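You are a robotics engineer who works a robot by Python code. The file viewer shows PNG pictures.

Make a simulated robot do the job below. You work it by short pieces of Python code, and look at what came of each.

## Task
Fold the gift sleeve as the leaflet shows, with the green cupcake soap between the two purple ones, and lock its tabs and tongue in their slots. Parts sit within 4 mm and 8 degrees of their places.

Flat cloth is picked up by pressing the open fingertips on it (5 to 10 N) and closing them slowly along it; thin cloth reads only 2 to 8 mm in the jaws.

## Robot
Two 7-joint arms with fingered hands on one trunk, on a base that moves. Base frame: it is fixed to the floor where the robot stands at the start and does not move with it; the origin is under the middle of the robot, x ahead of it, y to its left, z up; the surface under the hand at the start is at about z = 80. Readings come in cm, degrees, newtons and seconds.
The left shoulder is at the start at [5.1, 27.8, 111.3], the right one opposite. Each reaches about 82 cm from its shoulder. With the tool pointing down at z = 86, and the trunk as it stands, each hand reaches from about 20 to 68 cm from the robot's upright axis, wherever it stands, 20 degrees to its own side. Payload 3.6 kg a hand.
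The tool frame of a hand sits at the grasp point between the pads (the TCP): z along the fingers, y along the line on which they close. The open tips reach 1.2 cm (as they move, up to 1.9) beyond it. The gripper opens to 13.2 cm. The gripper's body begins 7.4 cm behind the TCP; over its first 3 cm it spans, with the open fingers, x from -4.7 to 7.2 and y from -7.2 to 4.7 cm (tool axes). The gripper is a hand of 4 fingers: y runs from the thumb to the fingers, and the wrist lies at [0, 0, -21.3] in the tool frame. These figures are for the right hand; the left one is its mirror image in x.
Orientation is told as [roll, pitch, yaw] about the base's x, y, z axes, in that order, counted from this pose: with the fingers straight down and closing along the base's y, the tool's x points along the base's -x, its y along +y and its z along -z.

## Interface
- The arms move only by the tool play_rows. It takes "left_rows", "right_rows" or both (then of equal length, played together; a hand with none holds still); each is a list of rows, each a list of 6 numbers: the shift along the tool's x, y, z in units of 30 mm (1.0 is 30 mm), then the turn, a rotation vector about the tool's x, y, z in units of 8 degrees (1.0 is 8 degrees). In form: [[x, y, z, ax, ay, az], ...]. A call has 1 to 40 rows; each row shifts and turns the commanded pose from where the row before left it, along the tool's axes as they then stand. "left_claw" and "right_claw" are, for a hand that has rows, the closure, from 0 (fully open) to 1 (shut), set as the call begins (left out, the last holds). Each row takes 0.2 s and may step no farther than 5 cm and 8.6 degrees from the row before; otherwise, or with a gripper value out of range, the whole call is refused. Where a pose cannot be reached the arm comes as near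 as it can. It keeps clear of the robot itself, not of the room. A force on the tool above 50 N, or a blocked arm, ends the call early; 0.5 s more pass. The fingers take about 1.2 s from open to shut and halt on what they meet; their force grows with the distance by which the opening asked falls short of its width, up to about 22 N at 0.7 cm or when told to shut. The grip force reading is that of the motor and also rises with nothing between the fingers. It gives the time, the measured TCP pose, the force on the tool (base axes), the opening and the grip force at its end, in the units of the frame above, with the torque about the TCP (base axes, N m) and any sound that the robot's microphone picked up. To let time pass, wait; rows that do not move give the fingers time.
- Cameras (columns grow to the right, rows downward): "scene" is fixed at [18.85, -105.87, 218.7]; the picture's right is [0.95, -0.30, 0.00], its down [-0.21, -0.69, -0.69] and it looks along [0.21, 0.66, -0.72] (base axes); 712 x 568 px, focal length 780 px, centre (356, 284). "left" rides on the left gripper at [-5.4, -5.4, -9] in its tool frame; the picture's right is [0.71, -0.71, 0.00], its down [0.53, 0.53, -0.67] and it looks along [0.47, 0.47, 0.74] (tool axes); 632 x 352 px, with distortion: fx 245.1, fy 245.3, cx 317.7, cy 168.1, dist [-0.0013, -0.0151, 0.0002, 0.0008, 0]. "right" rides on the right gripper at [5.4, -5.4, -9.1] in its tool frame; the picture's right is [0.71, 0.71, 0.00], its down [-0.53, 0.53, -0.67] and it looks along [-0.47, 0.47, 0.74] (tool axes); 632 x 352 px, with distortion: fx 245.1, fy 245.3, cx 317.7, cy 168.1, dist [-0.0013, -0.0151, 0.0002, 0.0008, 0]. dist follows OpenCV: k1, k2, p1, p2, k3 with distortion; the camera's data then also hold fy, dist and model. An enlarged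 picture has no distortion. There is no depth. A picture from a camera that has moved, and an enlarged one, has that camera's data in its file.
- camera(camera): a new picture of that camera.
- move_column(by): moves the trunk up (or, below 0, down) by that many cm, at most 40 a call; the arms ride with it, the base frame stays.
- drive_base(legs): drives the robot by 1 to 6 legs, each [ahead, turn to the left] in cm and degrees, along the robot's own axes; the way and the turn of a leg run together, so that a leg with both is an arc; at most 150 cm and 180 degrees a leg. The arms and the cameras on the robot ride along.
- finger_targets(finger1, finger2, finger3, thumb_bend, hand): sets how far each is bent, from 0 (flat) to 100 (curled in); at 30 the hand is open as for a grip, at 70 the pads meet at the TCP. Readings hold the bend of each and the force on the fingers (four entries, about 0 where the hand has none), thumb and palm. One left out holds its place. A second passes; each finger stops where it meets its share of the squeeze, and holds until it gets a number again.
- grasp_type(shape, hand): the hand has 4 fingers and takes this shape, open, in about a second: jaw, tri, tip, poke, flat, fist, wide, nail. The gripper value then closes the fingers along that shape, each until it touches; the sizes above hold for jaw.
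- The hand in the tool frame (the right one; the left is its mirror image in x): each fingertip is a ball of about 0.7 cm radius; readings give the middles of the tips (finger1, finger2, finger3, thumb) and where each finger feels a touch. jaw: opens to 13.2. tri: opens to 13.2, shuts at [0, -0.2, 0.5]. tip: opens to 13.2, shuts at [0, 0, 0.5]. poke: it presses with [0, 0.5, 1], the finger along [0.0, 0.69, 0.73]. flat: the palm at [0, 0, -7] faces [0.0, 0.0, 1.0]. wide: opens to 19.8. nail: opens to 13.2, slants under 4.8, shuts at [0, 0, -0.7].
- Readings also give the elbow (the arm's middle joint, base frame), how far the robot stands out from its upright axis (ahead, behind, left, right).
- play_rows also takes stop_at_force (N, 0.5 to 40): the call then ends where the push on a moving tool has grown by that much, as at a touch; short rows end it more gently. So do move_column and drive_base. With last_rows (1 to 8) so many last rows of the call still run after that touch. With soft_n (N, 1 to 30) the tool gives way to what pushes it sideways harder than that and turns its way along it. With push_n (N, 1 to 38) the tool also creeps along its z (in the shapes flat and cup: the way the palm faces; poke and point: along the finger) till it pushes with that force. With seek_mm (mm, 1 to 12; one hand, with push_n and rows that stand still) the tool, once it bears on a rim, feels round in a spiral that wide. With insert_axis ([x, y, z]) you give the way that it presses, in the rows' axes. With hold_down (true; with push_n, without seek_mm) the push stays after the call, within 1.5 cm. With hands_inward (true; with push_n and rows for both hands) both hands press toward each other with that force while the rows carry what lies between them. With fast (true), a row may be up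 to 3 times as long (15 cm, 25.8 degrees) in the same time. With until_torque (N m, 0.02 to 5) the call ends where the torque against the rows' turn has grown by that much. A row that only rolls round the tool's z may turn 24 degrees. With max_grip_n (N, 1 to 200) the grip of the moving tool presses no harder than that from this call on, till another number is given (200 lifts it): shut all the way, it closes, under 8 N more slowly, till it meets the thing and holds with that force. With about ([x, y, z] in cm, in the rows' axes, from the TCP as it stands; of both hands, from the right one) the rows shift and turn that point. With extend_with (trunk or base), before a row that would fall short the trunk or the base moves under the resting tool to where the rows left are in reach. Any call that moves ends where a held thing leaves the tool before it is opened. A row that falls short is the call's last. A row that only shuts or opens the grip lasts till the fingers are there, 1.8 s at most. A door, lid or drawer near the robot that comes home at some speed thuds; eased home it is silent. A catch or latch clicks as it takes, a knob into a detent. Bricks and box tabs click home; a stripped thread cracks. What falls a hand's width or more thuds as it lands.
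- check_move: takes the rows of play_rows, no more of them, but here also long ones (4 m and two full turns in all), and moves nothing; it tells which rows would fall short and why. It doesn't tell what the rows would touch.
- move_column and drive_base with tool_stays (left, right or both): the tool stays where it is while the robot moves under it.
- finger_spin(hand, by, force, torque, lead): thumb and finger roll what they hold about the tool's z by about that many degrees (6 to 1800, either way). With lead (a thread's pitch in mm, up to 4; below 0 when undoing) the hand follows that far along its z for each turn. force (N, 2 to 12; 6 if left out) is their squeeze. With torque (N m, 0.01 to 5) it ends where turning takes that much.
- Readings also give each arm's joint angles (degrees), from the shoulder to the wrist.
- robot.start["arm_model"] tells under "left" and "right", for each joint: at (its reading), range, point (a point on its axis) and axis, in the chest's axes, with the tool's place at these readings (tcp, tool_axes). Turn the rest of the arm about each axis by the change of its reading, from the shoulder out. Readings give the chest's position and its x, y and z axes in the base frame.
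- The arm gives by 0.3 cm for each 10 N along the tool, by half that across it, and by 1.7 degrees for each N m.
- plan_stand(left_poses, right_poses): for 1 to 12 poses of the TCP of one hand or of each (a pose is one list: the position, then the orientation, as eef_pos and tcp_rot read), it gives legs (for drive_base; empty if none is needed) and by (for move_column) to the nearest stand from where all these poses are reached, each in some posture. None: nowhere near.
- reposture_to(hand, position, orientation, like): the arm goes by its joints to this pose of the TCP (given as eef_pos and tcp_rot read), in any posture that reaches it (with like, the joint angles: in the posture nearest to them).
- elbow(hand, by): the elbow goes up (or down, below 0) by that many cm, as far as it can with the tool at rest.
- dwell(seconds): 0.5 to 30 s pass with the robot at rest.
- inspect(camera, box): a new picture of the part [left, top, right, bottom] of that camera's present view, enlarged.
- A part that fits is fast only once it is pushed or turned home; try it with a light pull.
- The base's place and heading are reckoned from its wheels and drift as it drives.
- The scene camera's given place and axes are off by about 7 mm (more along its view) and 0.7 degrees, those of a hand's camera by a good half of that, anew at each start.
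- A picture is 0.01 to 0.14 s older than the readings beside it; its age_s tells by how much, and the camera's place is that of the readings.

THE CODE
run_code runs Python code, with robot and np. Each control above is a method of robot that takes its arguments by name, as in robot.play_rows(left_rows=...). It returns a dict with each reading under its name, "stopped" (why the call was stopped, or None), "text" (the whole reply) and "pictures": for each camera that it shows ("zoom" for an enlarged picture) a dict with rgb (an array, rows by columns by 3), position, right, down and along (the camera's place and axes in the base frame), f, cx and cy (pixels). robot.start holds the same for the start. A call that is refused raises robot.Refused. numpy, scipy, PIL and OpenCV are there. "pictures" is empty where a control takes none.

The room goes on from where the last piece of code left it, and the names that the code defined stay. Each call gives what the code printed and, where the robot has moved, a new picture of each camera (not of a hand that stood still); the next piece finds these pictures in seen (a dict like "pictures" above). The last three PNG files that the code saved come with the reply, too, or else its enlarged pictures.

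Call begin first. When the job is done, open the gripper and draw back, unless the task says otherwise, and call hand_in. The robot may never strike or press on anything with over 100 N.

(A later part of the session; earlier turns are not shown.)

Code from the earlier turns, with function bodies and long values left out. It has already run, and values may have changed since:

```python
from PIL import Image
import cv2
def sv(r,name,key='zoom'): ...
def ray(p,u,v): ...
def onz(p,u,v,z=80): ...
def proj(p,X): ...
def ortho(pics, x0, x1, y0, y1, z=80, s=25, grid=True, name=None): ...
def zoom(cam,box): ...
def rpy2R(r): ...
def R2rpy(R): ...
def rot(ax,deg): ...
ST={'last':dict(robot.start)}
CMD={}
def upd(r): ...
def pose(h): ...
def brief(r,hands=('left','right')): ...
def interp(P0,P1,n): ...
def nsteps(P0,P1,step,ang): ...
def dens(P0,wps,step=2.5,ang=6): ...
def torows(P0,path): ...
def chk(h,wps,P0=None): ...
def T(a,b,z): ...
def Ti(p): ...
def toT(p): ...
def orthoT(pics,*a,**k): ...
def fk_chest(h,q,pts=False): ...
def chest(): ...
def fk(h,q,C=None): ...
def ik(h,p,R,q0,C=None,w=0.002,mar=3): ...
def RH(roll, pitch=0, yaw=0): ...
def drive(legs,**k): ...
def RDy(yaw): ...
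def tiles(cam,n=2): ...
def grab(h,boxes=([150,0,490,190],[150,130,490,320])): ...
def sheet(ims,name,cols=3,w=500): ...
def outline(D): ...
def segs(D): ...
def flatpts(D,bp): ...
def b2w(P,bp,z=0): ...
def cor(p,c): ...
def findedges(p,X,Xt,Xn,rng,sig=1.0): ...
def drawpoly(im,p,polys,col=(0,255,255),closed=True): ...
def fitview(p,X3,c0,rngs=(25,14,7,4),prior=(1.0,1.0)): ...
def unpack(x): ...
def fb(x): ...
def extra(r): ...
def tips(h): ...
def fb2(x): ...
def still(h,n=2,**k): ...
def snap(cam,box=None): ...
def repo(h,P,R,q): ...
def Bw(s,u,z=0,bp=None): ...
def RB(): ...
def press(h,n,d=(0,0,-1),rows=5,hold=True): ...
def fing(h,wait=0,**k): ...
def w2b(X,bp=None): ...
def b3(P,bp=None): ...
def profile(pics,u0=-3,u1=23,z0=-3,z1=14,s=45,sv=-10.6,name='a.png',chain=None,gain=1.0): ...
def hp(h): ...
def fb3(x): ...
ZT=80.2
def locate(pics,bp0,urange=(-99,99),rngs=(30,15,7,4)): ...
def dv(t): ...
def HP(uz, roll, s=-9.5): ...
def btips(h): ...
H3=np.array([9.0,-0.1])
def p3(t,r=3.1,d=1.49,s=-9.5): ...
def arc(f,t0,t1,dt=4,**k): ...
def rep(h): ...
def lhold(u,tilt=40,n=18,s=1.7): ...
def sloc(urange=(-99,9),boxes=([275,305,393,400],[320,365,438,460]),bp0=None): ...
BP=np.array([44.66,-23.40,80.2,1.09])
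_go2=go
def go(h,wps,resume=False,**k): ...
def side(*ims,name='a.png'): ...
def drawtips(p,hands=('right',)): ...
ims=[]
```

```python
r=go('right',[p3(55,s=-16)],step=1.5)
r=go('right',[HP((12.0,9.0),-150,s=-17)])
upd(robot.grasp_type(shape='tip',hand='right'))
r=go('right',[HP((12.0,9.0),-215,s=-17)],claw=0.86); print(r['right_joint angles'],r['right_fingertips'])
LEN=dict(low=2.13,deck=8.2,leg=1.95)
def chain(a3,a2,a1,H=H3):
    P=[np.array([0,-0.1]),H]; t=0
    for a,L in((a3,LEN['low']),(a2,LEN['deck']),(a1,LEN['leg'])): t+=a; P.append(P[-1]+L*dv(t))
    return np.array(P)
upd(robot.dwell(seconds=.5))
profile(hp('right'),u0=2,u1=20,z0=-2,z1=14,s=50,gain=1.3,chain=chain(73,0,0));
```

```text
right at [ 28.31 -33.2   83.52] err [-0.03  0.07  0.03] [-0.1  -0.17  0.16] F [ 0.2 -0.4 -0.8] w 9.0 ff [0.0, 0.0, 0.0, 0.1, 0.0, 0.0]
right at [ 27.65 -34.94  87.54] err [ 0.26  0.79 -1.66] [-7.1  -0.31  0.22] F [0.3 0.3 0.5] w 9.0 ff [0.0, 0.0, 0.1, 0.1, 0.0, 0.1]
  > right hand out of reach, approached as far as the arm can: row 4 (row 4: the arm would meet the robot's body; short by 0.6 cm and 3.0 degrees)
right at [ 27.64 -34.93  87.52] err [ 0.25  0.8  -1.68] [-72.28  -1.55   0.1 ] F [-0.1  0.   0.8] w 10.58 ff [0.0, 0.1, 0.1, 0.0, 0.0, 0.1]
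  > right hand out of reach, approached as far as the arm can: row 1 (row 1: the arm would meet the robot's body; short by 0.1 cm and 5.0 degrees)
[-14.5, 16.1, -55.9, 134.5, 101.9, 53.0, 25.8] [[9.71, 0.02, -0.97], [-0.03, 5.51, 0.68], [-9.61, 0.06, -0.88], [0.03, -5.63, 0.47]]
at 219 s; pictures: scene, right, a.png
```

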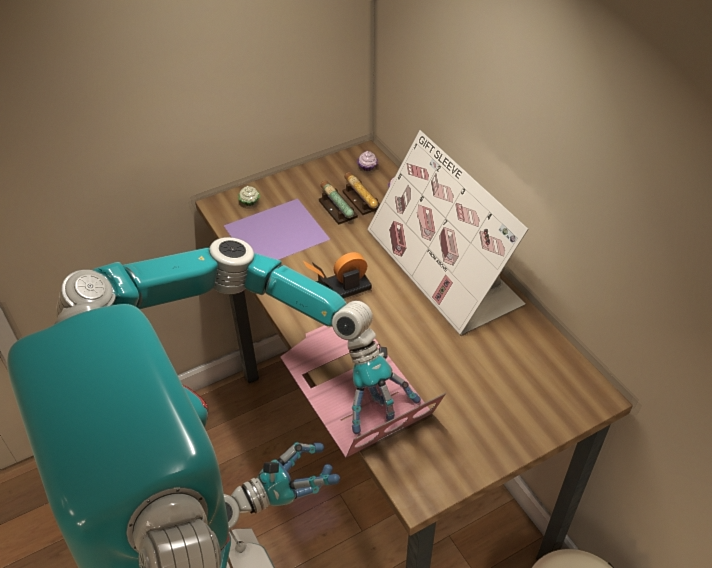

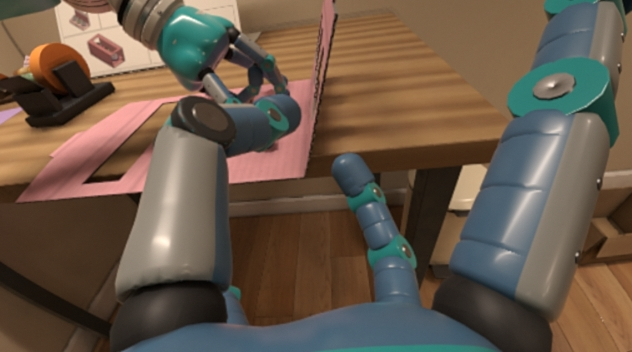

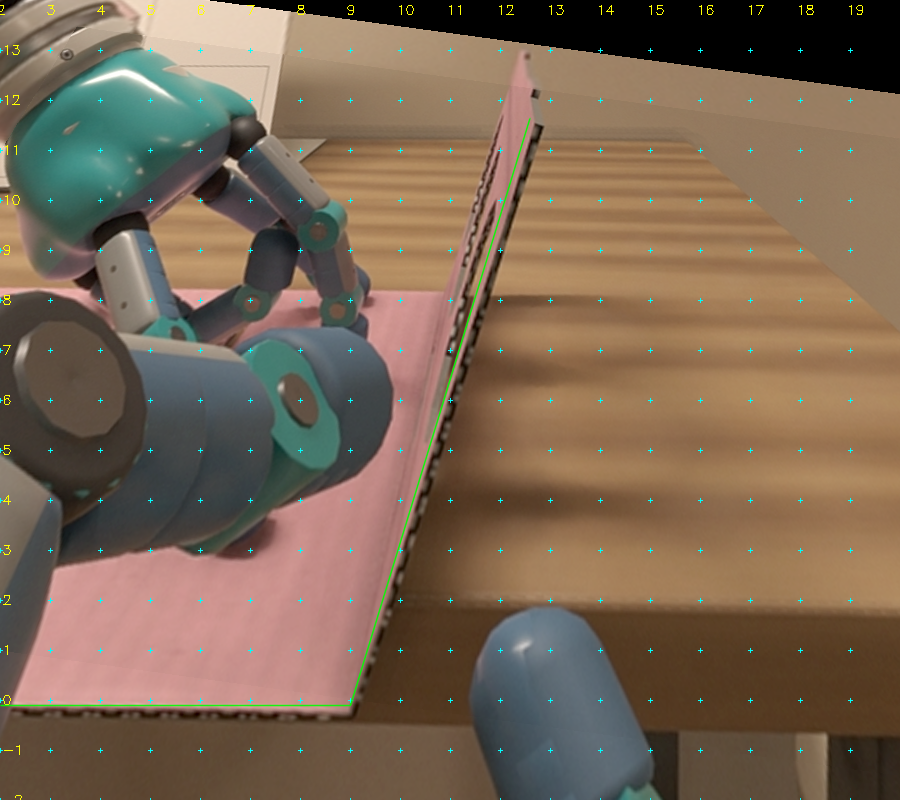

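```python
print(robot.check_move(right_rows=torows(pose('right'),dens(pose('right'),[HP((12,9),-200,s=-13),HP((12,9.5),-220),HP((12,9.5),-180)],3,8)))['text'])
print(robot.check_move(right_rows=torows(pose('right'),dens(pose('right'),[HP((8,8),-150,s=-13),HP((2,5),-100),HP((0.5,1),-90),HP((0.5,1),-90,s=-14)],3,8)))['text'])
print(Ti(ST['last']['right_elbow']),Ti(ST['last']['left_elbow']),ST['last']['left_joint angles'])
```

```text
right hand would fall short: row 1, 2, 3, 4, 5, 6, 7, 8 (row 1: the arm would meet the robot's body; short by 0.5 cm and 7.0 degrees; another posture of the arm reaches the last pose; with extend_with the robot looks for a place from which the rows are in reach)
right fingertips at the last pose, as now bent (base frame): [[43.0, -37.0, 89.6], [42.3, -27.3, 88.0], [38.7, -18.2, 89.7], [42.4, -27.2, 91.7]]
every row is in reach
right fingertips at the last pose, as now bent (base frame): [[33.8, -17.5, 90.9], [35.6, -18.7, 81.2], [33.8, -17.3, 71.6], [34.8, -15.1, 81.2]]
[-10.69 -57.2   79.94] [ 29.29   8.42 102.49] [74.1, 25.0, -73.3, 70.0, -77.0, 47.9, 48.1]
at 219 s; pictures: scene
```

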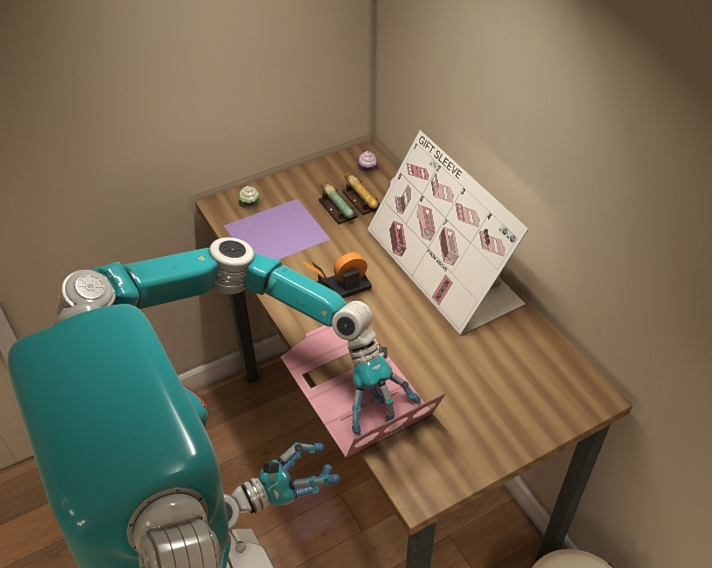

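```python
p,R=pose('left'); go('left',[(p+T(0,0,1.0),R)],step=0.5,resume=True,quiet=True)
r=upd(robot.move_column(by=7,tool_stays='both')); brief(r)
r=lhold(5.0)
print(robot.check_move(right_rows=torows(pose('right'),dens(pose('right'),[HP((12,9),-200,s=-14),HP((12,9.5),-220),HP((12,9.5),-180)],3,8)))['text'])
print(robot.check_move(right_rows=torows(pose('right'),dens(pose('right'),[HP((8,8),-150,s=-13),HP((2,5),-100),HP((0.5,1),-90),HP((0.5,1),-90,s=-16)],3,8)))['text'])
print(sloc())
```

```text
left at [ 46.35 -28.21  81.21] err [-0.   -0.06 -0.94] [ 0.7   0.17 -0.13] F [ 0.9 -0.3  2.6] w 7.26 ff [0.0, 1.2, 0.0, 0.1, 1.2, 0.1]
left p [51.33, -17.55, 81.18] rot [0.5, 40.3, 103.7] F [1.0, -0.3, 4.3] w 7.26 ff [0.1, 1.9, 0.1, 0.0, 2.4, 0.0]
right p [34.63, -28.31, 87.47] rot [-90.1, 37.2, 103.8] F [-0.7, -0.4, 1.0] w 1.92 ff [0.0, 0.0, 0.1, 0.1, 0.0, 0.1]
STOPPED: stopped in row 3 (left hand): the held thing left the tool; the commanded pose is now the measured one
left p [51.37, -17.57, 81.46] rot [0.6, 40.2, 103.8] F [-0.6, -1.3, -0.7] w 7.18 ff [0.0, 0.0, 0.0, 0.1, 0.1, 0.0]
  > left joints allow a turn about the tool's z of: [210.0, -140.0]
  > stopped in row 3 (left hand): the held thing left the tool; the commanded pose is now the measured one
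left at [ 46.4  -28.19  81.46] err [-0.05 -0.15 -0.62] [-0.21  0.45 -0.08] F [-0.9 -1.1 -0.7] w 7.18 ff [0.0, 0.0, 0.0, 0.1, 0.1, 0.0]
  > stopped in row 3 (left hand): the held thing left the tool; the commanded pose is now the measured one
left at [ 46.67 -28.01  81.15] F [ 0.8  2.3 15.8] Tq [-0.04  0.38 -0.02] w 7.18 ff [0.1, 10.2, 0.1, 0.0, 5.9, 0.1]
[[ 1.91  3.37  4.98]
 [-5.36  4.95  0.68]
 [ 1.94  5.85  1.15]
 [ 9.16  4.94  0.55]]
every row is in reach
right fingertips at the last pose, as now bent (base frame): [[43.1, -36.9, 89.7], [42.2, -27.3, 88.1], [38.5, -18.2, 89.7], [42.2, -27.3, 91.3]]
every row is in reach
right fingertips at the last pose, as now bent (base frame): [[31.8, -18.0, 90.8], [33.6, -19.2, 81.2], [31.7, -18.0, 71.5], [32.8, -16.1, 81.2]]
locate [ 44.61 -23.41  80.2    0.29] n 208 inl 206 sd 0.19
[ 44.61 -23.41  80.2    0.29]
at 225 s; pictures: scene, right, 284_zoom.png, 285_zoom.png
```

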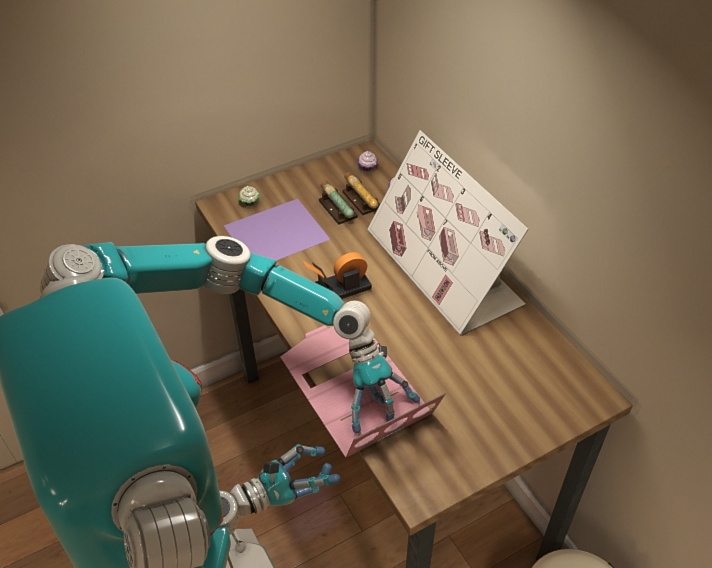

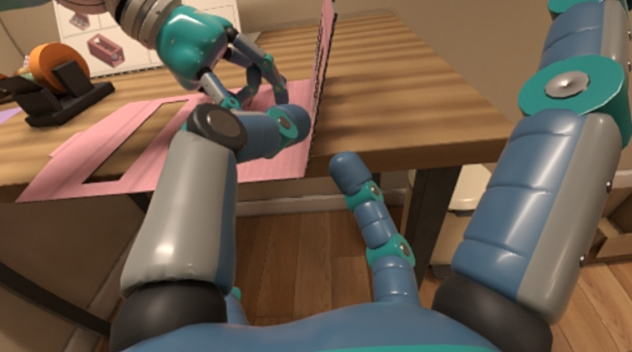

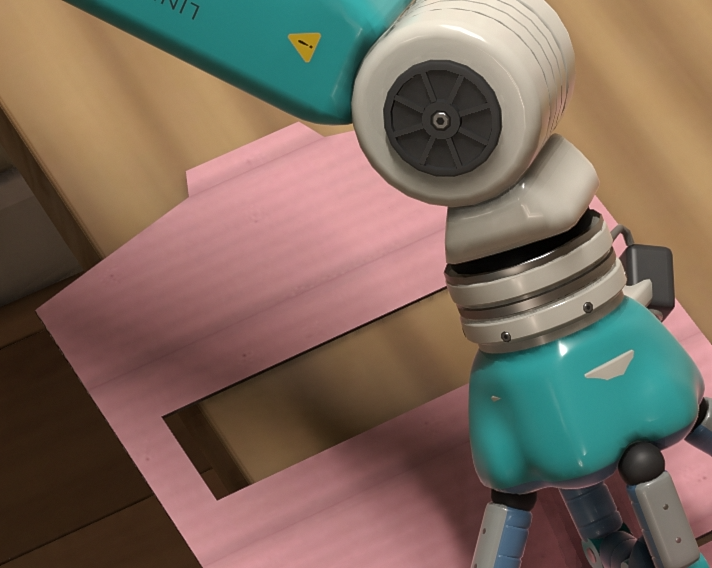

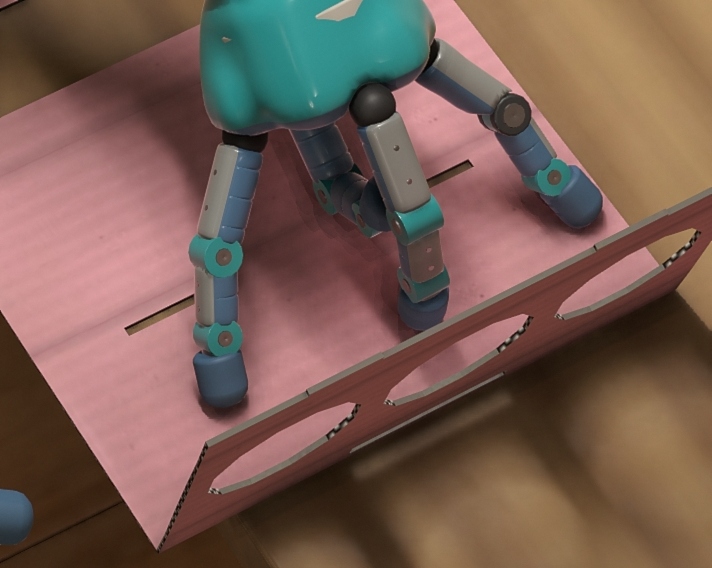

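```python
BP=np.array([44.61,-23.41,ZT,0.4])
C1=chain(72.5,0,0)[3]; DK=72.5
def legpose(phi,D=3.2,L=1.4,rho=0.65,s=-9.5,C=None,dk=None):
    C=C1 if C is None else C; dk=DK if dk is None else dk
    ex,ey=dv(dk),dv(dk+90)
    F=L*dv(phi)+rho*dv(phi-90); Tt=np.array([F[0]-np.sqrt(D*D-(F[1]-rho)**2),rho])
    Fw=C+F[0]*ex+F[1]*ey; Tw=C+Tt[0]*ex+Tt[1]*ey   # thumb outside (Fw), finger2 inside (Tw)
    y=Tw-Fw; roll=np.degrees(np.arctan2(y[1],y[0]))-90
    if roll>-60: roll-=360
    return HP((Fw+Tw)/2,roll,s)
r=go('right',[legpose(0,rho=1.15,s=-13.5)],claw=0.864); upd(robot.dwell(seconds=.5)); print(r['right_joint angles'],r['right_fingertips'],btips('right'))
profile(hp('right'),u0=4,u1=20,z0=-1,z1=14,s=50,gain=1.3,chain=chain(72.5,0,0));
```

```text
right at [ 30.75 -35.73  90.47] err [ 0.05 -0.03  0.24] [-0.35 -0.05  0.21] F [ 0.4 -0.4  0.3] w 1.92 ff [0.1, 0.1, 0.0, 0.0, 0.0, 0.1]
[-16.0, 13.0, -47.9, 124.7, 100.6, 44.7, 133.7] [[9.64, -0.01, -0.87], [-0.09, 1.56, 0.52], [-9.71, 0.01, -0.93], [0.02, -1.55, 0.46]] [[-14.81  16.59   1.65]
 [-13.44  10.78   9.61]
 [-14.91   7.82  18.89]
 [-13.5   13.61  10.92]]
at 229 s; pictures: scene, right, a.png
```

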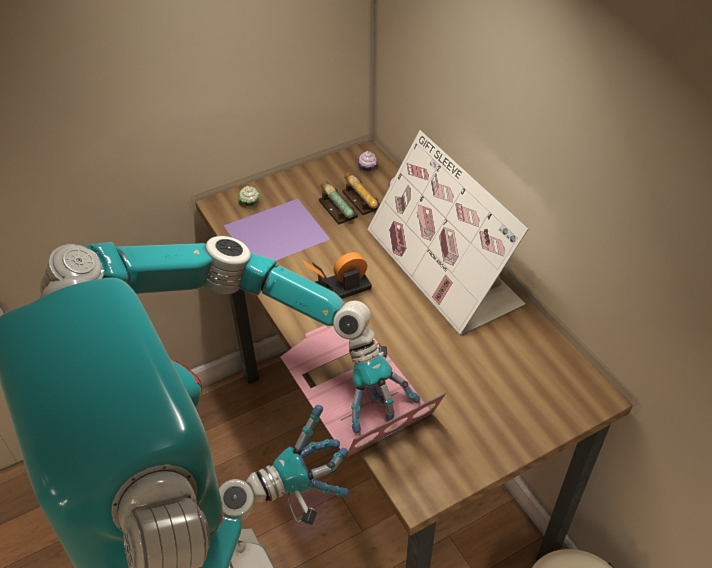

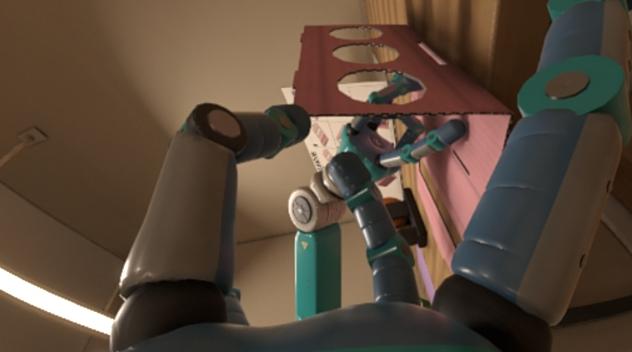

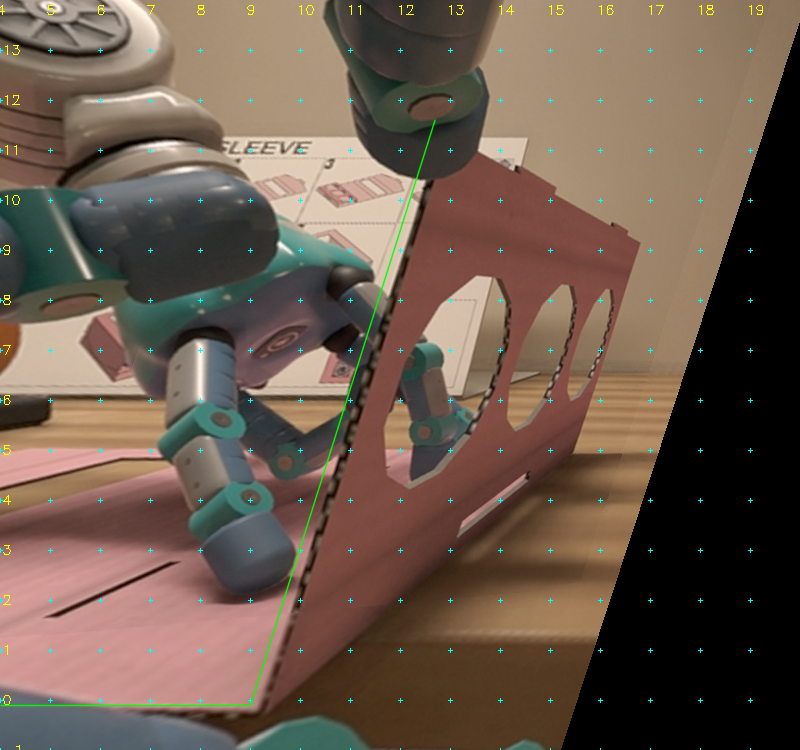

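```python
H3=np.array([9.2,-0.1]); LEN=dict(low=2.25,deck=8.35,leg=2.05)
C1=chain(72.5,0,0,H3)[3]-0.15*dv(72.5); print(C1)
r=go('right',[legpose(0,rho=1.15,s=-12),legpose(0,rho=1.15)],step=0.4,stop_at_force=3); rep('right')
ims=[]
def pr(**k):
    a=dict(u0=7,u1=17,z0=4,z1=14,s=50,gain=1.4,name=None); a.update(k); return profile(hp('right'),**a)
r=go('right',[legpose(0)],step=0.3,ang=3,quiet=True); rep('right')
for t0,t1 in((0,30),(30,60)):
    r=go('right',arc(legpose,t0,t1),quiet=True,stop_at_force=10); rep('right'); ims.append(pr())
side(*ims); zoom('scene',[320,380,460,490]);
```

```text
[12.34  9.87]
right at [ 34.77 -35.96  90.06] err [ 0.07 -0.05 -0.28] [0.35 0.09 0.08] F [0.2 0.3 0.1] w 1.92 ff [0.0, 0.1, 0.0, 0.0, 0.1, 0.1]
right at [ 34.74 -35.95  90.06] F [ 0.4 -0.4  0.1] Tq [-0.02  0.   -0.02] w 1.92 ff [0.0, 0.0, 0.0, 0.0, 0.0, 0.1]
   tips [[-9.44, 11.03, 9.25], [-9.5, 13.87, 10.53]] touch None other ff [0.1, 11.3, 0.1, 0.0, 6.6, 0.1]
right at [ 34.57 -35.91  89.91] F [-0.3 -0.1  2. ] Tq [ 0.04 -0.01  0.01] w 1.76 ff [0.1, 1.5, 0.1, 0.0, 1.4, 0.1]
   tips [[-9.6, 11.33, 8.6], [-9.48, 13.5, 11.0]] touch [None, [0.5, 1.43, 0.51], None, [-0.5, -1.39, 0.63]] other ff [0.0, 11.3, 0.0, 0.0, 6.4, 0.0]
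right at [ 34.75 -35.29  90.22] F [-1.4  1.5 -0.2] Tq [ 0.23 -0.02  0.04] w 1.86 ff [0.0, 8.1, 0.0, 0.0, 5.6, 0.1]
   tips [[-9.43, 10.98, 8.48], [-9.52, 12.49, 11.43]] touch [None, [0.41, 1.63, 0.47], None, [-0.39, -1.41, 0.57]] other ff [0.1, 11.3, 0.1, 0.1, 6.1, 0.0]
right at [ 34.6  -35.02  90.09] F [-0.4  2.9  2.9] Tq [ 0.41 -0.01 -0.02] w 1.8 ff [0.1, 10.9, 0.0, 0.0, 6.4, 0.0]
   tips [[-9.56, 11.19, 8.46], [-9.56, 11.91, 11.5]] touch [None, [0.42, 2.93, -0.5], None, [-0.33, -1.2, 0.58]] other ff [0.1, 11.2, 0.0, 0.1, 6.4, 0.0]
at 242 s; pictures: scene, right, a.png
```

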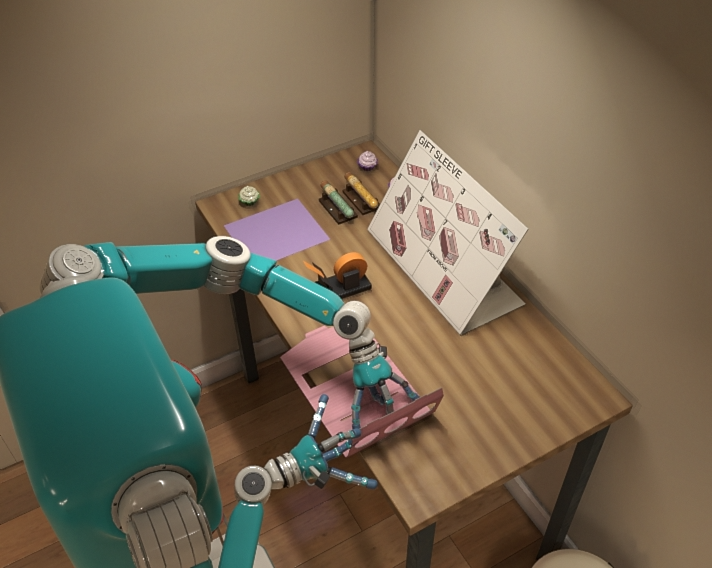

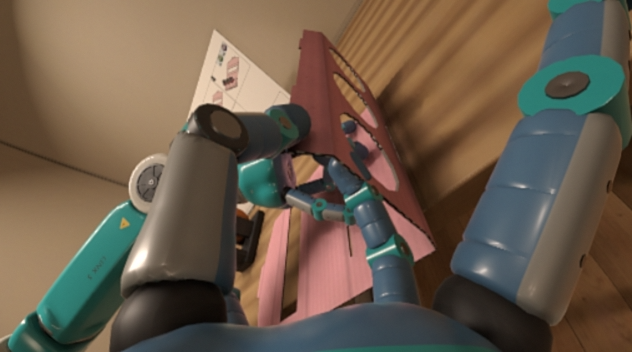

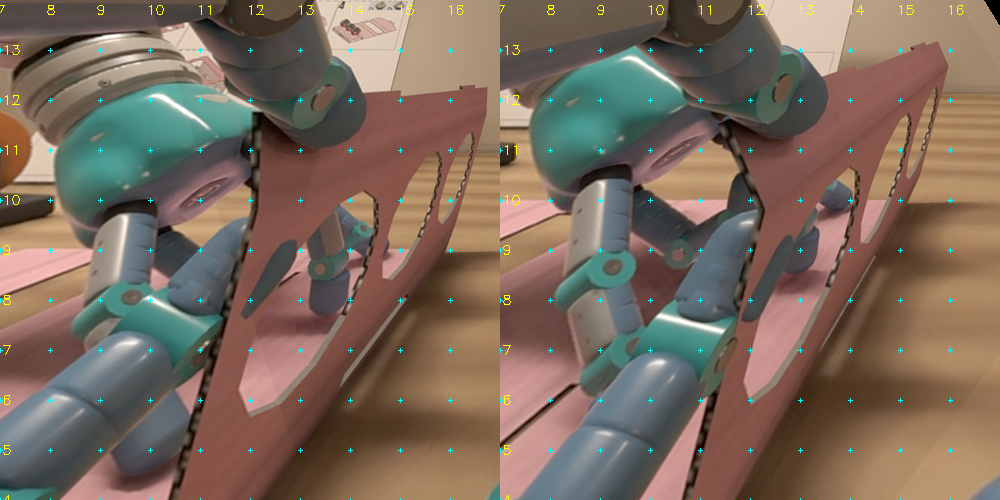

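```python
def legpose(phi,D=3.15,L=1.5,ro=0.4,ri=0.7,s=-9.5):
    ex,ey=dv(DK),dv(DK+90)
    F=L*dv(phi)+ro*dv(phi-90); Tt=np.array([F[0]-np.sqrt(D*D-(F[1]-ri)**2),ri])
    Fw=C1+F[0]*ex+F[1]*ey; Tw=C1+Tt[0]*ex+Tt[1]*ey
    y=Tw-Fw; roll=np.degrees(np.arctan2(y[1],y[0]))-90
    if roll>-60: roll-=360
    return HP((Fw+Tw)/2,roll,s)
ims=[]
for t0,t1,ri in((50,70,0.8),(70,90,0.9)):
    r=go('right',arc(legpose,t0,t1,ri=ri),quiet=True,stop_at_force=10,cmd=True); rep('right'); ims.append(pr())
side(*ims)
```

```text
right at [ 34.63 -34.68  90.01] F [-0.9  2.5  5.1] Tq [ 0.37  0.07 -0.1 ] w 1.91 ff [0.0, 10.3, 0.1, 0.0, 5.9, 0.0]
   tips [[-9.58, 10.97, 8.32], [-9.6, 11.43, 11.39]] touch [None, [0.53, 2.9, -0.54], None, [-0.33, -1.31, 0.46]] other ff [0.0, 11.1, 0.1, 0.1, 6.1, 0.0]
right at [ 34.68 -34.43  89.87] err [-0.01 -0.1   0.54] [ 0.08 -0.2  -0.02] F [-1.3  1.1 10.1] w 1.75 ff [0.1, 8.4, 0.0, 0.0, 6.4, 0.0]
right at [ 34.65 -34.45  89.86] F [-1.4  0.7  9.8] Tq [ 0.29  0.09 -0.04] w 1.88 ff [0.0, 7.8, 0.1, 0.1, 6.2, 0.1]
   tips [[-9.51, 10.89, 8.03], [-9.41, 11.19, 11.31]] touch [None, [0.47, 2.95, -0.58], None, [-0.29, -1.31, 0.64]] other ff [0.0, 11.3, 0.0, 0.0, 5.5, 0.0]
at 247 s; pictures: scene, right, a.png
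```

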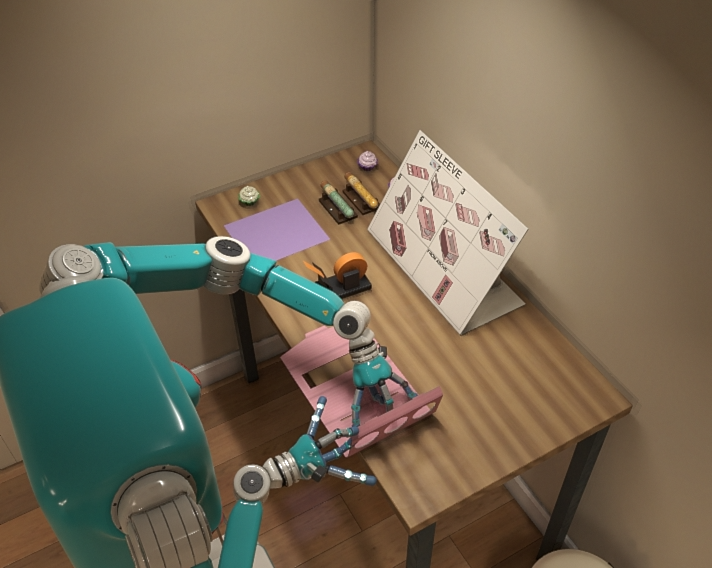

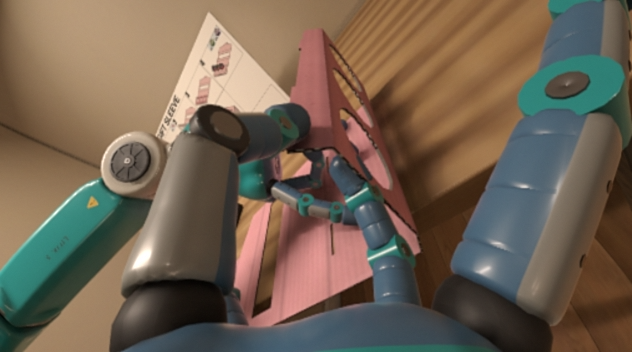

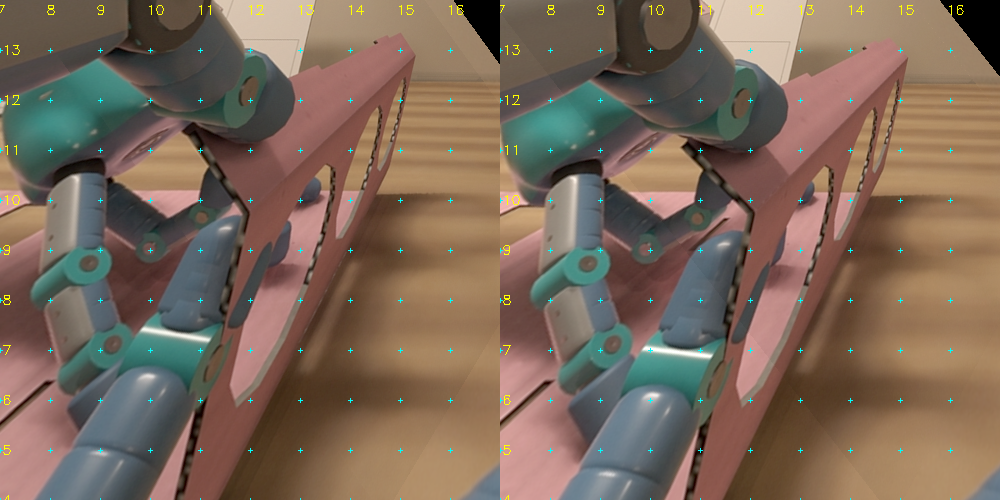

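```python
def two(Fw,ydir,D=3.15,s=-9.5):
    # thumb centre at Fw, finger2 in the direction ydir (deg) from it
    Fw=np.array(Fw,float); roll=ydir-90
    while roll>-60: roll-=360
    return HP(Fw+D/2*dv(ydir),roll,s)
t=w2b(CMD['right'][0]+CMD['right'][1]@np.array([[0,1.575,.5],[0,-1.575,.5]]).T.T[0]); t2=w2b(CMD['right'][0]+CMD['right'][1]@np.array([0,-1.575,.5])); print(t,t2,np.degrees(np.arctan2(t[2]-t2[2],t[1]-t2[1])))
ims=[]
for yd in (257,249):
    r=go('right',[two((11.2,11.0),yd)],step=0.2,ang=2,cmd=True,quiet=True); rep('right'); ims.append(pr())
side(*ims)
```

```text
[-9.5  10.67  7.57] [-9.5  11.03 10.7 ] -96.51942457238788
right at [ 34.76 -34.4   90.16] F [0.4 0.1 5.7] Tq [0.01 0.02 0.01] w 1.73 ff [0.1, 1.4, 0.1, 0.0, 4.4, 0.0]
   tips [[-10.08, 10.89, 9.64], [-9.51, 11.2, 11.41]] touch [None, [0.64, 0.94, -0.41], None, [-0.29, -1.09, 0.43]] other ff [0.0, 11.3, 0.0, 0.0, 6.1, 0.1]
right at [ 34.7  -34.31  89.95] F [ 0.8 -0.7  1.7] Tq [ 0.03 -0.01 -0.01] w 1.93 ff [0.0, 1.2, 0.0, 0.0, 2.3, 0.0]
   tips [[-9.72, 10.38, 8.5], [-9.43, 11.43, 11.2]] touch [None, [0.5, 1.19, 0.25], None, [-0.2, -1.2, 0.51]] other ff [0.0, 11.2, 0.0, 0.0, 6.1, 0.0]
at 252 s; pictures: scene, right, a.png
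```

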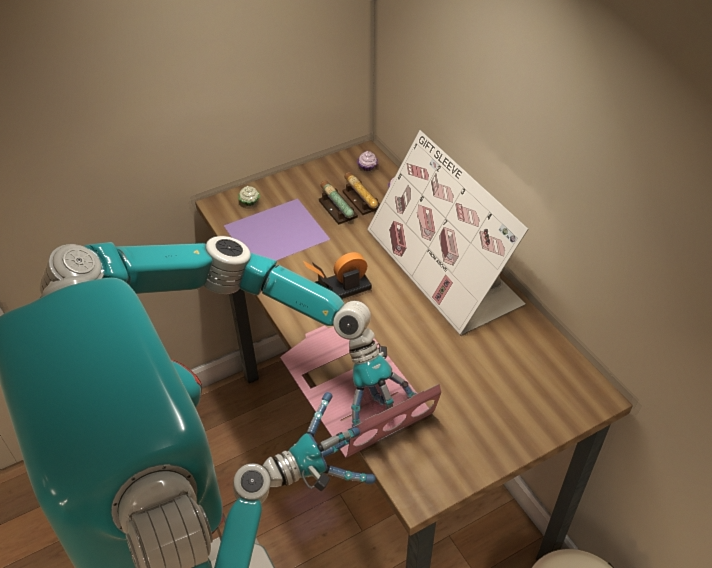

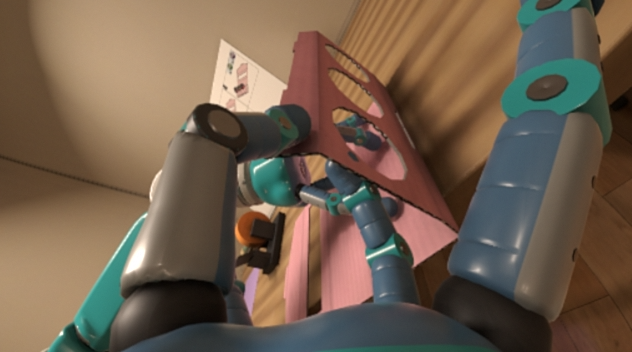

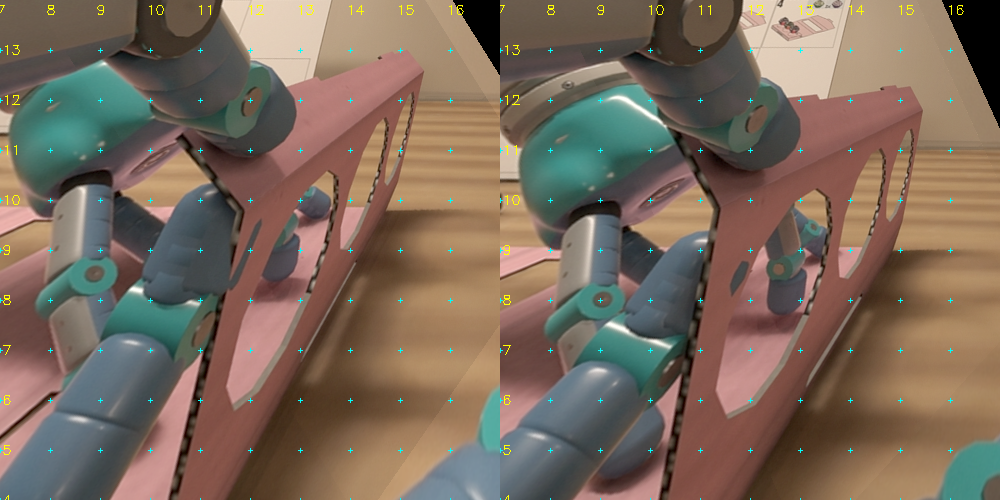

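```python
r=go('right',[legpose(25,L=1.7,ro=0.95,ri=1.0)],step=0.3,ang=3,resume=True,quiet=True); rep('right'); a=pr(z0=-1,u0=6)
r=go('right',[legpose(25,L=1.7,ro=0.95,ri=1.0)],step=0.3,ang=3,resume=True,quiet=True); r=rep('right'); print(r['right_fingertips'])
side(a,pr(z0=-1,u0=6))
```

```text
STOPPED: stopped in row 6 (right hand): the held thing left the tool; the commanded pose is now the measured one
right p [41.38, -26.62, 90.15] rot [-89.6, -32.3, 102.6] F [-0.1, -0.9, 0.6] w 1.88 ff [0.0, 0.0, 0.0, 0.1, 0.0, 0.1]
  > right joints allow a turn about the tool's z of: [80.0, -310.0]
  > stopped in row 6 (right hand): the held thing left the tool; the commanded pose is now the measured one
right at [ 34.7  -34.88  90.15] err [ 0.    0.67 -0.5 ] [-6.47  0.29  0.03] F [-0.3 -0.9  0.6] w 1.88 ff [0.0, 0.0, 0.0, 0.1, 0.0, 0.1]
  > stopped in row 6 (right hand): the held thing left the tool; the commanded pose is now the measured one
right at [ 34.73 -35.54  90.67] F [0.6 0.8 0.5] Tq [-0.05 -0.02  0.01] w 1.88 ff [0.1, 0.1, 0.0, 0.0, 0.1, 0.0]
   tips [[-9.51, 11.13, 9.17], [-9.4, 13.08, 11.66]] touch None other ff [0.1, 11.3, 0.0, 0.1, 6.2, 0.0]
right at [ 34.73 -35.54  90.67] F [ 0.7  0.2 -0.6] Tq [-0.02 -0.02  0.03] w 1.88 ff [0.0, 0.0, 0.0, 0.0, 0.1, 0.0]
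   tips [[-9.51, 11.13, 9.17], [-9.4, 13.07, 11.66]] touch None other ff [0.0, 11.3, 0.0, 0.0, 6.4, 0.1]
[[9.32, -0.05, -0.75], [0.09, 1.59, 0.46], [-9.52, 0.03, -0.78], [0.05, -1.57, 0.56]]
at 256 s; pictures: scene, right, a.png
```

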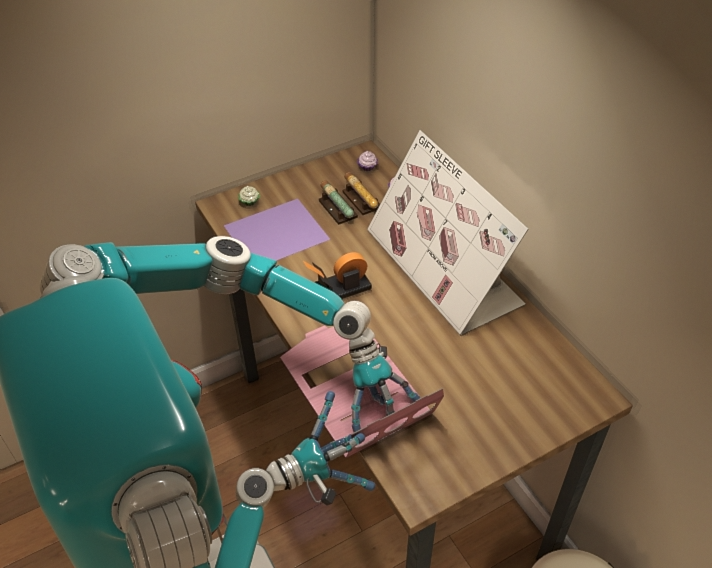

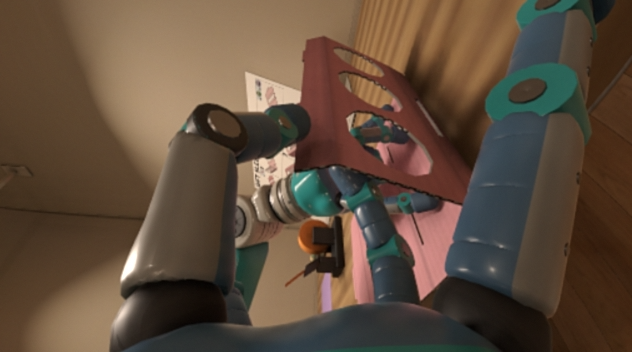

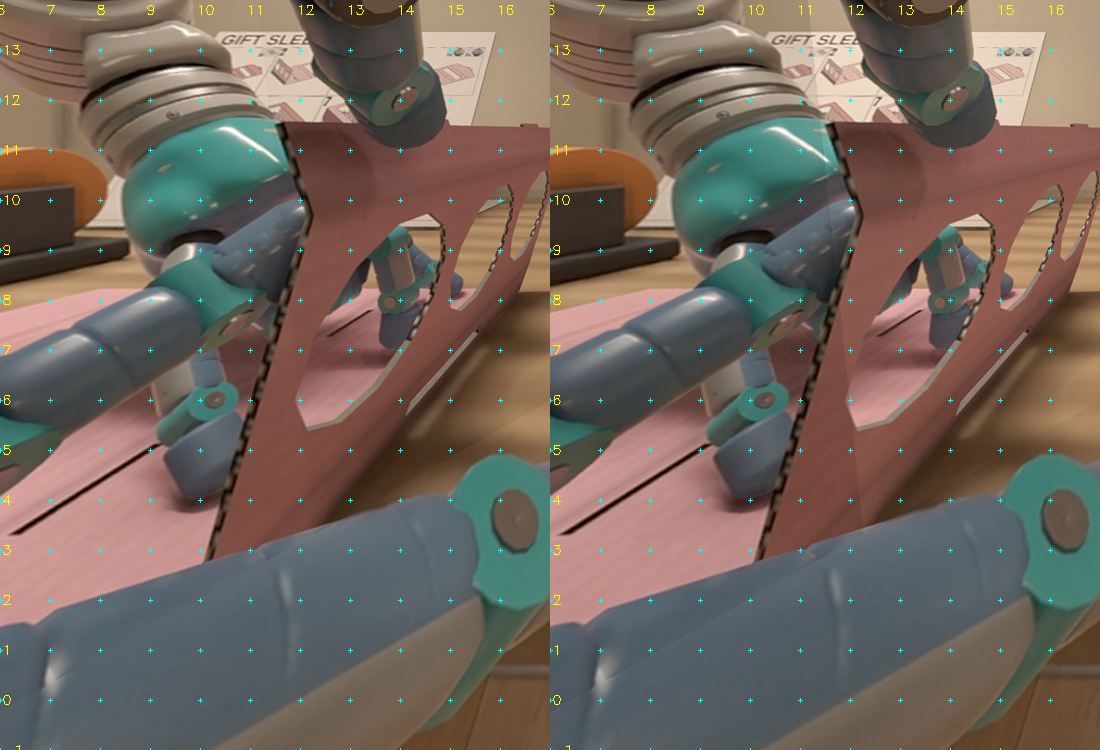

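```python
C1=np.array([12.15,9.7]); DK=73.5
def legpose(phi,D=3.15,L=1.65,ro=0.45,ri=0.6,s=-9.6,pmax=2,dx=(0,0)):
    ex,ey=dv(DK),dv(DK+90)
    F=L*dv(phi)+ro*dv(phi-90); psi=min(pmax,np.degrees(np.arcsin((F[1]-ri)/D)))
    return two(C1+F[0]*ex+F[1]*ey+np.array(dx),DK+psi+180,D,s)
ims=[]
r=go('right',[legpose(34,ro=0.75,ri=0.8)],step=0.3,ang=3,quiet=True); rep('right')
for t0,t1 in((34,62),(62,80)):
    r=go('right',arc(legpose,t0,t1),quiet=True,stop_at_force=11,cmd=True); rep('right'); ims.append(pr())
side(*ims)
```

```text
right at [ 34.56 -35.29  90.4 ] F [-0.3 -1.   0.1] Tq [ 0.    0.02 -0.01] w 1.88 ff [0.0, 0.0, 0.0, 0.1, 0.2, 0.0]
   tips [[-9.67, 11.21, 8.73], [-9.58, 12.54, 11.59]] touch None other ff [0.1, 11.3, 0.0, 0.1, 6.3, 0.0]
right at [ 34.48 -34.51  89.87] F [-0.5 -0.7  5.1] Tq [ 0.07 -0.01 -0.03] w 1.76 ff [0.0, 1.7, 0.0, 0.0, 3.9, 0.0]
   tips [[-9.51, 10.53, 7.97], [-9.67, 11.44, 11.24]] touch [None, [0.61, 1.91, 0.36], None, [-0.39, -1.29, 0.62]] other ff [0.0, 11.2, 0.0, 0.0, 5.9, 0.0]
right at [ 34.64 -34.2   89.71] F [-0.4 -1.3  7.5] Tq [ 0.05 -0.07 -0.01] w 1.84 ff [0.0, 1.8, 0.0, 0.1, 5.5, 0.1]
   tips [[-9.47, 10.31, 7.93], [-9.38, 11.11, 11.02]] touch [None, [0.53, 1.66, 0.41], None, [-0.29, -1.25, 0.68]] other ff [0.0, 11.3, 0.0, 0.0, 5.8, 0.0]
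at 264 s; pictures: scene, right, a.png
```

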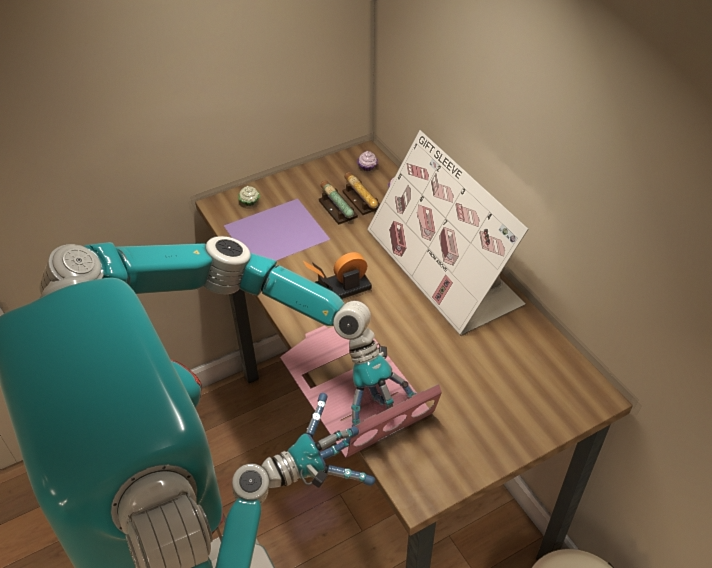

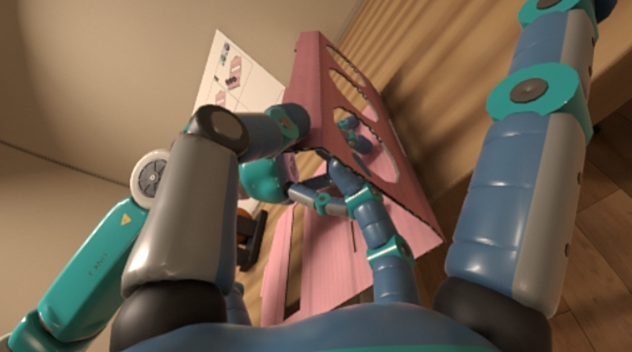

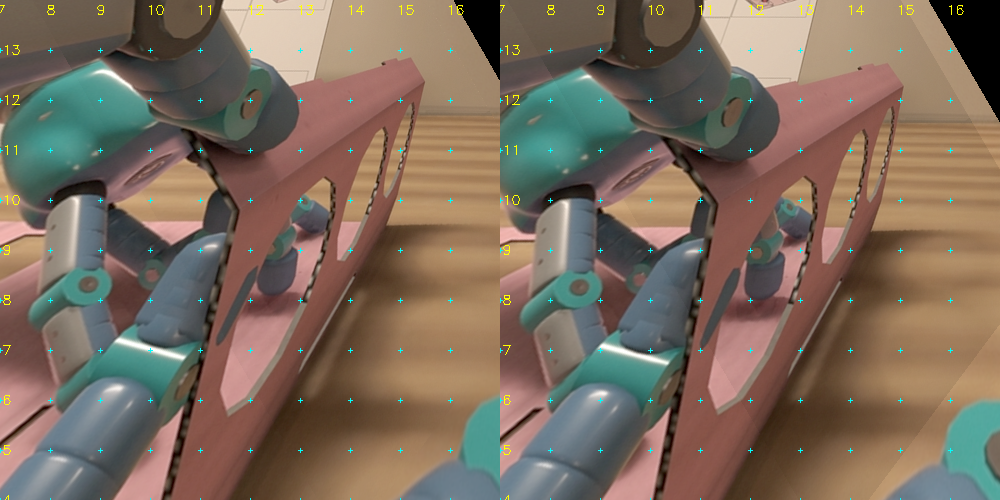

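```python
def cw(F): return C1+F[0]*dv(DK)+F[1]*dv(DK+90)
def wc(P): d=np.array(P)-C1; return np.array([d@dv(DK),d@dv(DK+90)])
def lp(F,ri=0.62,D=3.15,s=-9.7): return two(cw(F),DK+180+np.degrees(np.arcsin((F[1]-ri)/D)),D,s)
r=go('right',[lp((1.95,0.6),ri=0.8),lp((1.9,0.25),ri=0.8)],step=0.3,ang=3,resume=True,quiet=True)
r=go('right',[lp((1.9,0.25),ri=0.8)],step=0.3,ang=3,quiet=True); rep('right')
ims=[]
for path in ([(1.75,0.5),(1.5,0.95),(1.1,1.25)],[(0.6,1.4)]):
    r=go('right',[lp(F) for F in path],step=0.12,ang=2,quiet=True,cmd=True,stop_at_force=16); rep('right'); t=btips('right'); print('thumb',wc(t[3,1:]),'f2',wc(t[1,1:])); ims.append(pr())
side(*ims)
```

```text
right at [ 34.52 -35.23  90.37] F [-0.8 -0.2  0.7] Tq [-0.03  0.02  0.02] w 1.87 ff [0.1, 0.1, 0.0, 0.1, 0.0, 0.0]
   tips [[-9.68, 10.99, 8.7], [-9.69, 12.51, 11.54]] touch None other ff [0.0, 11.2, 0.0, 0.0, 6.3, 0.0]
right at [ 34.38 -34.65  90.08] F [-1.4  1.   6.4] Tq [ 0.17  0.12 -0.04] w 1.84 ff [0.1, 6.8, 0.1, 0.0, 4.6, 0.0]
   tips [[-9.88, 11.05, 8.32], [-9.82, 11.31, 11.53]] touch [None, [0.44, 2.92, -0.17], None, [-0.35, -1.31, 0.5]] other ff [0.0, 11.2, 0.0, 0.0, 5.6, 0.0]
thumb [1.52 1.32] f2 [-1.63  0.66]
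right at [ 34.22 -34.5   89.73] err [-0.27 -0.1   0.43] [ 0.14  0.   -0.4 ] F [-2.4 -0.2  8.9] w 1.9 ff [0.0, 7.4, 0.0, 0.1, 5.2, 0.0]
right at [ 34.23 -34.51  89.71] F [-0.9  0.4  8.5] Tq [ 0.13  0.14 -0.04] w 1.83 ff [0.0, 6.8, 0.1, 0.0, 5.2, 0.0]
   tips [[-9.91, 10.95, 7.94], [-10.01, 11.04, 11.17]] touch [None, [0.41, 3.08, -0.14], None, [-0.13, -1.2, 0.48]] other ff [0.0, 11.2, 0.0, 0.0, 5.8, 0.0]
thumb [1.1  1.48] f2 [-2.03  0.65]
at 274 s; pictures: scene, right, a.png
```

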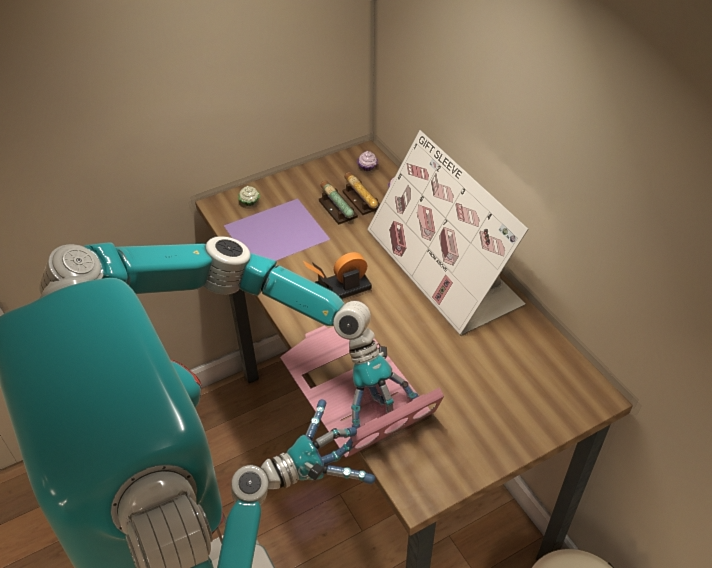

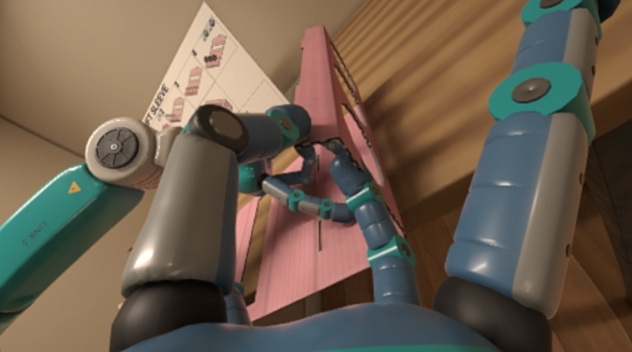

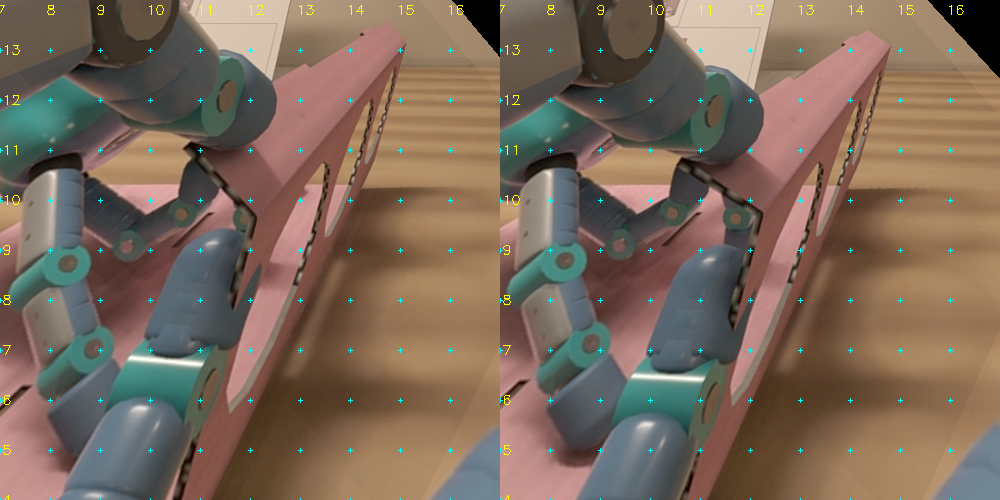

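```python
ims=[]
for F in ((0.1,1.4),(-0.3,1.35)):
    r=go('right',[lp(F,ri=0.65,s=-9.5)],step=0.1,ang=2,quiet=True,cmd=True,stop_at_force=8); rep('right'); t=btips('right'); print('thumb',wc(t[3,1:]),'f2',wc(t[1,1:])); ims.append(pr())
side(*ims)
```

```text
right at [ 34.27 -34.37  89.18] err [-0.42 -0.13  0.36] [-0.43 -0.   -0.3 ] F [-3.8 -1.1  8.7] w 1.89 ff [0.1, 5.8, 0.0, 0.0, 5.4, 0.0]
right at [ 34.28 -34.34  89.14] F [-5.2 -1.   7.4] Tq [ 0.09  0.12 -0.05] w 1.82 ff [0.1, 5.6, 0.1, 0.1, 5.1, 0.1]
   tips [[-9.85, 10.86, 7.35], [-9.96, 10.88, 10.6]] touch [None, [0.5, 3.05, -0.17], None, [-0.14, -1.09, 0.49]] other ff [0.0, 11.2, 0.1, 0.0, 5.5, 0.0]
thumb [0.5  1.48] f2 [-2.62  0.57]
right at [ 34.5  -34.21  88.8 ] F [-3.8 -0.1  7.2] Tq [ 0.11  0.06 -0.05] w 1.96 ff [0.0, 4.0, 0.0, 0.1, 4.8, 0.1]
   tips [[-9.68, 10.63, 6.96], [-9.74, 10.77, 10.26]] touch [None, [0.49, 3.11, -0.34], None, [0.11, -1.15, 0.52]] other ff [0.1, 11.4, 0.0, 0.0, 5.5, 0.0]
thumb [0.14 1.48] f2 [-3.06  0.68]
at 279 s; pictures: scene, right, a.png
```

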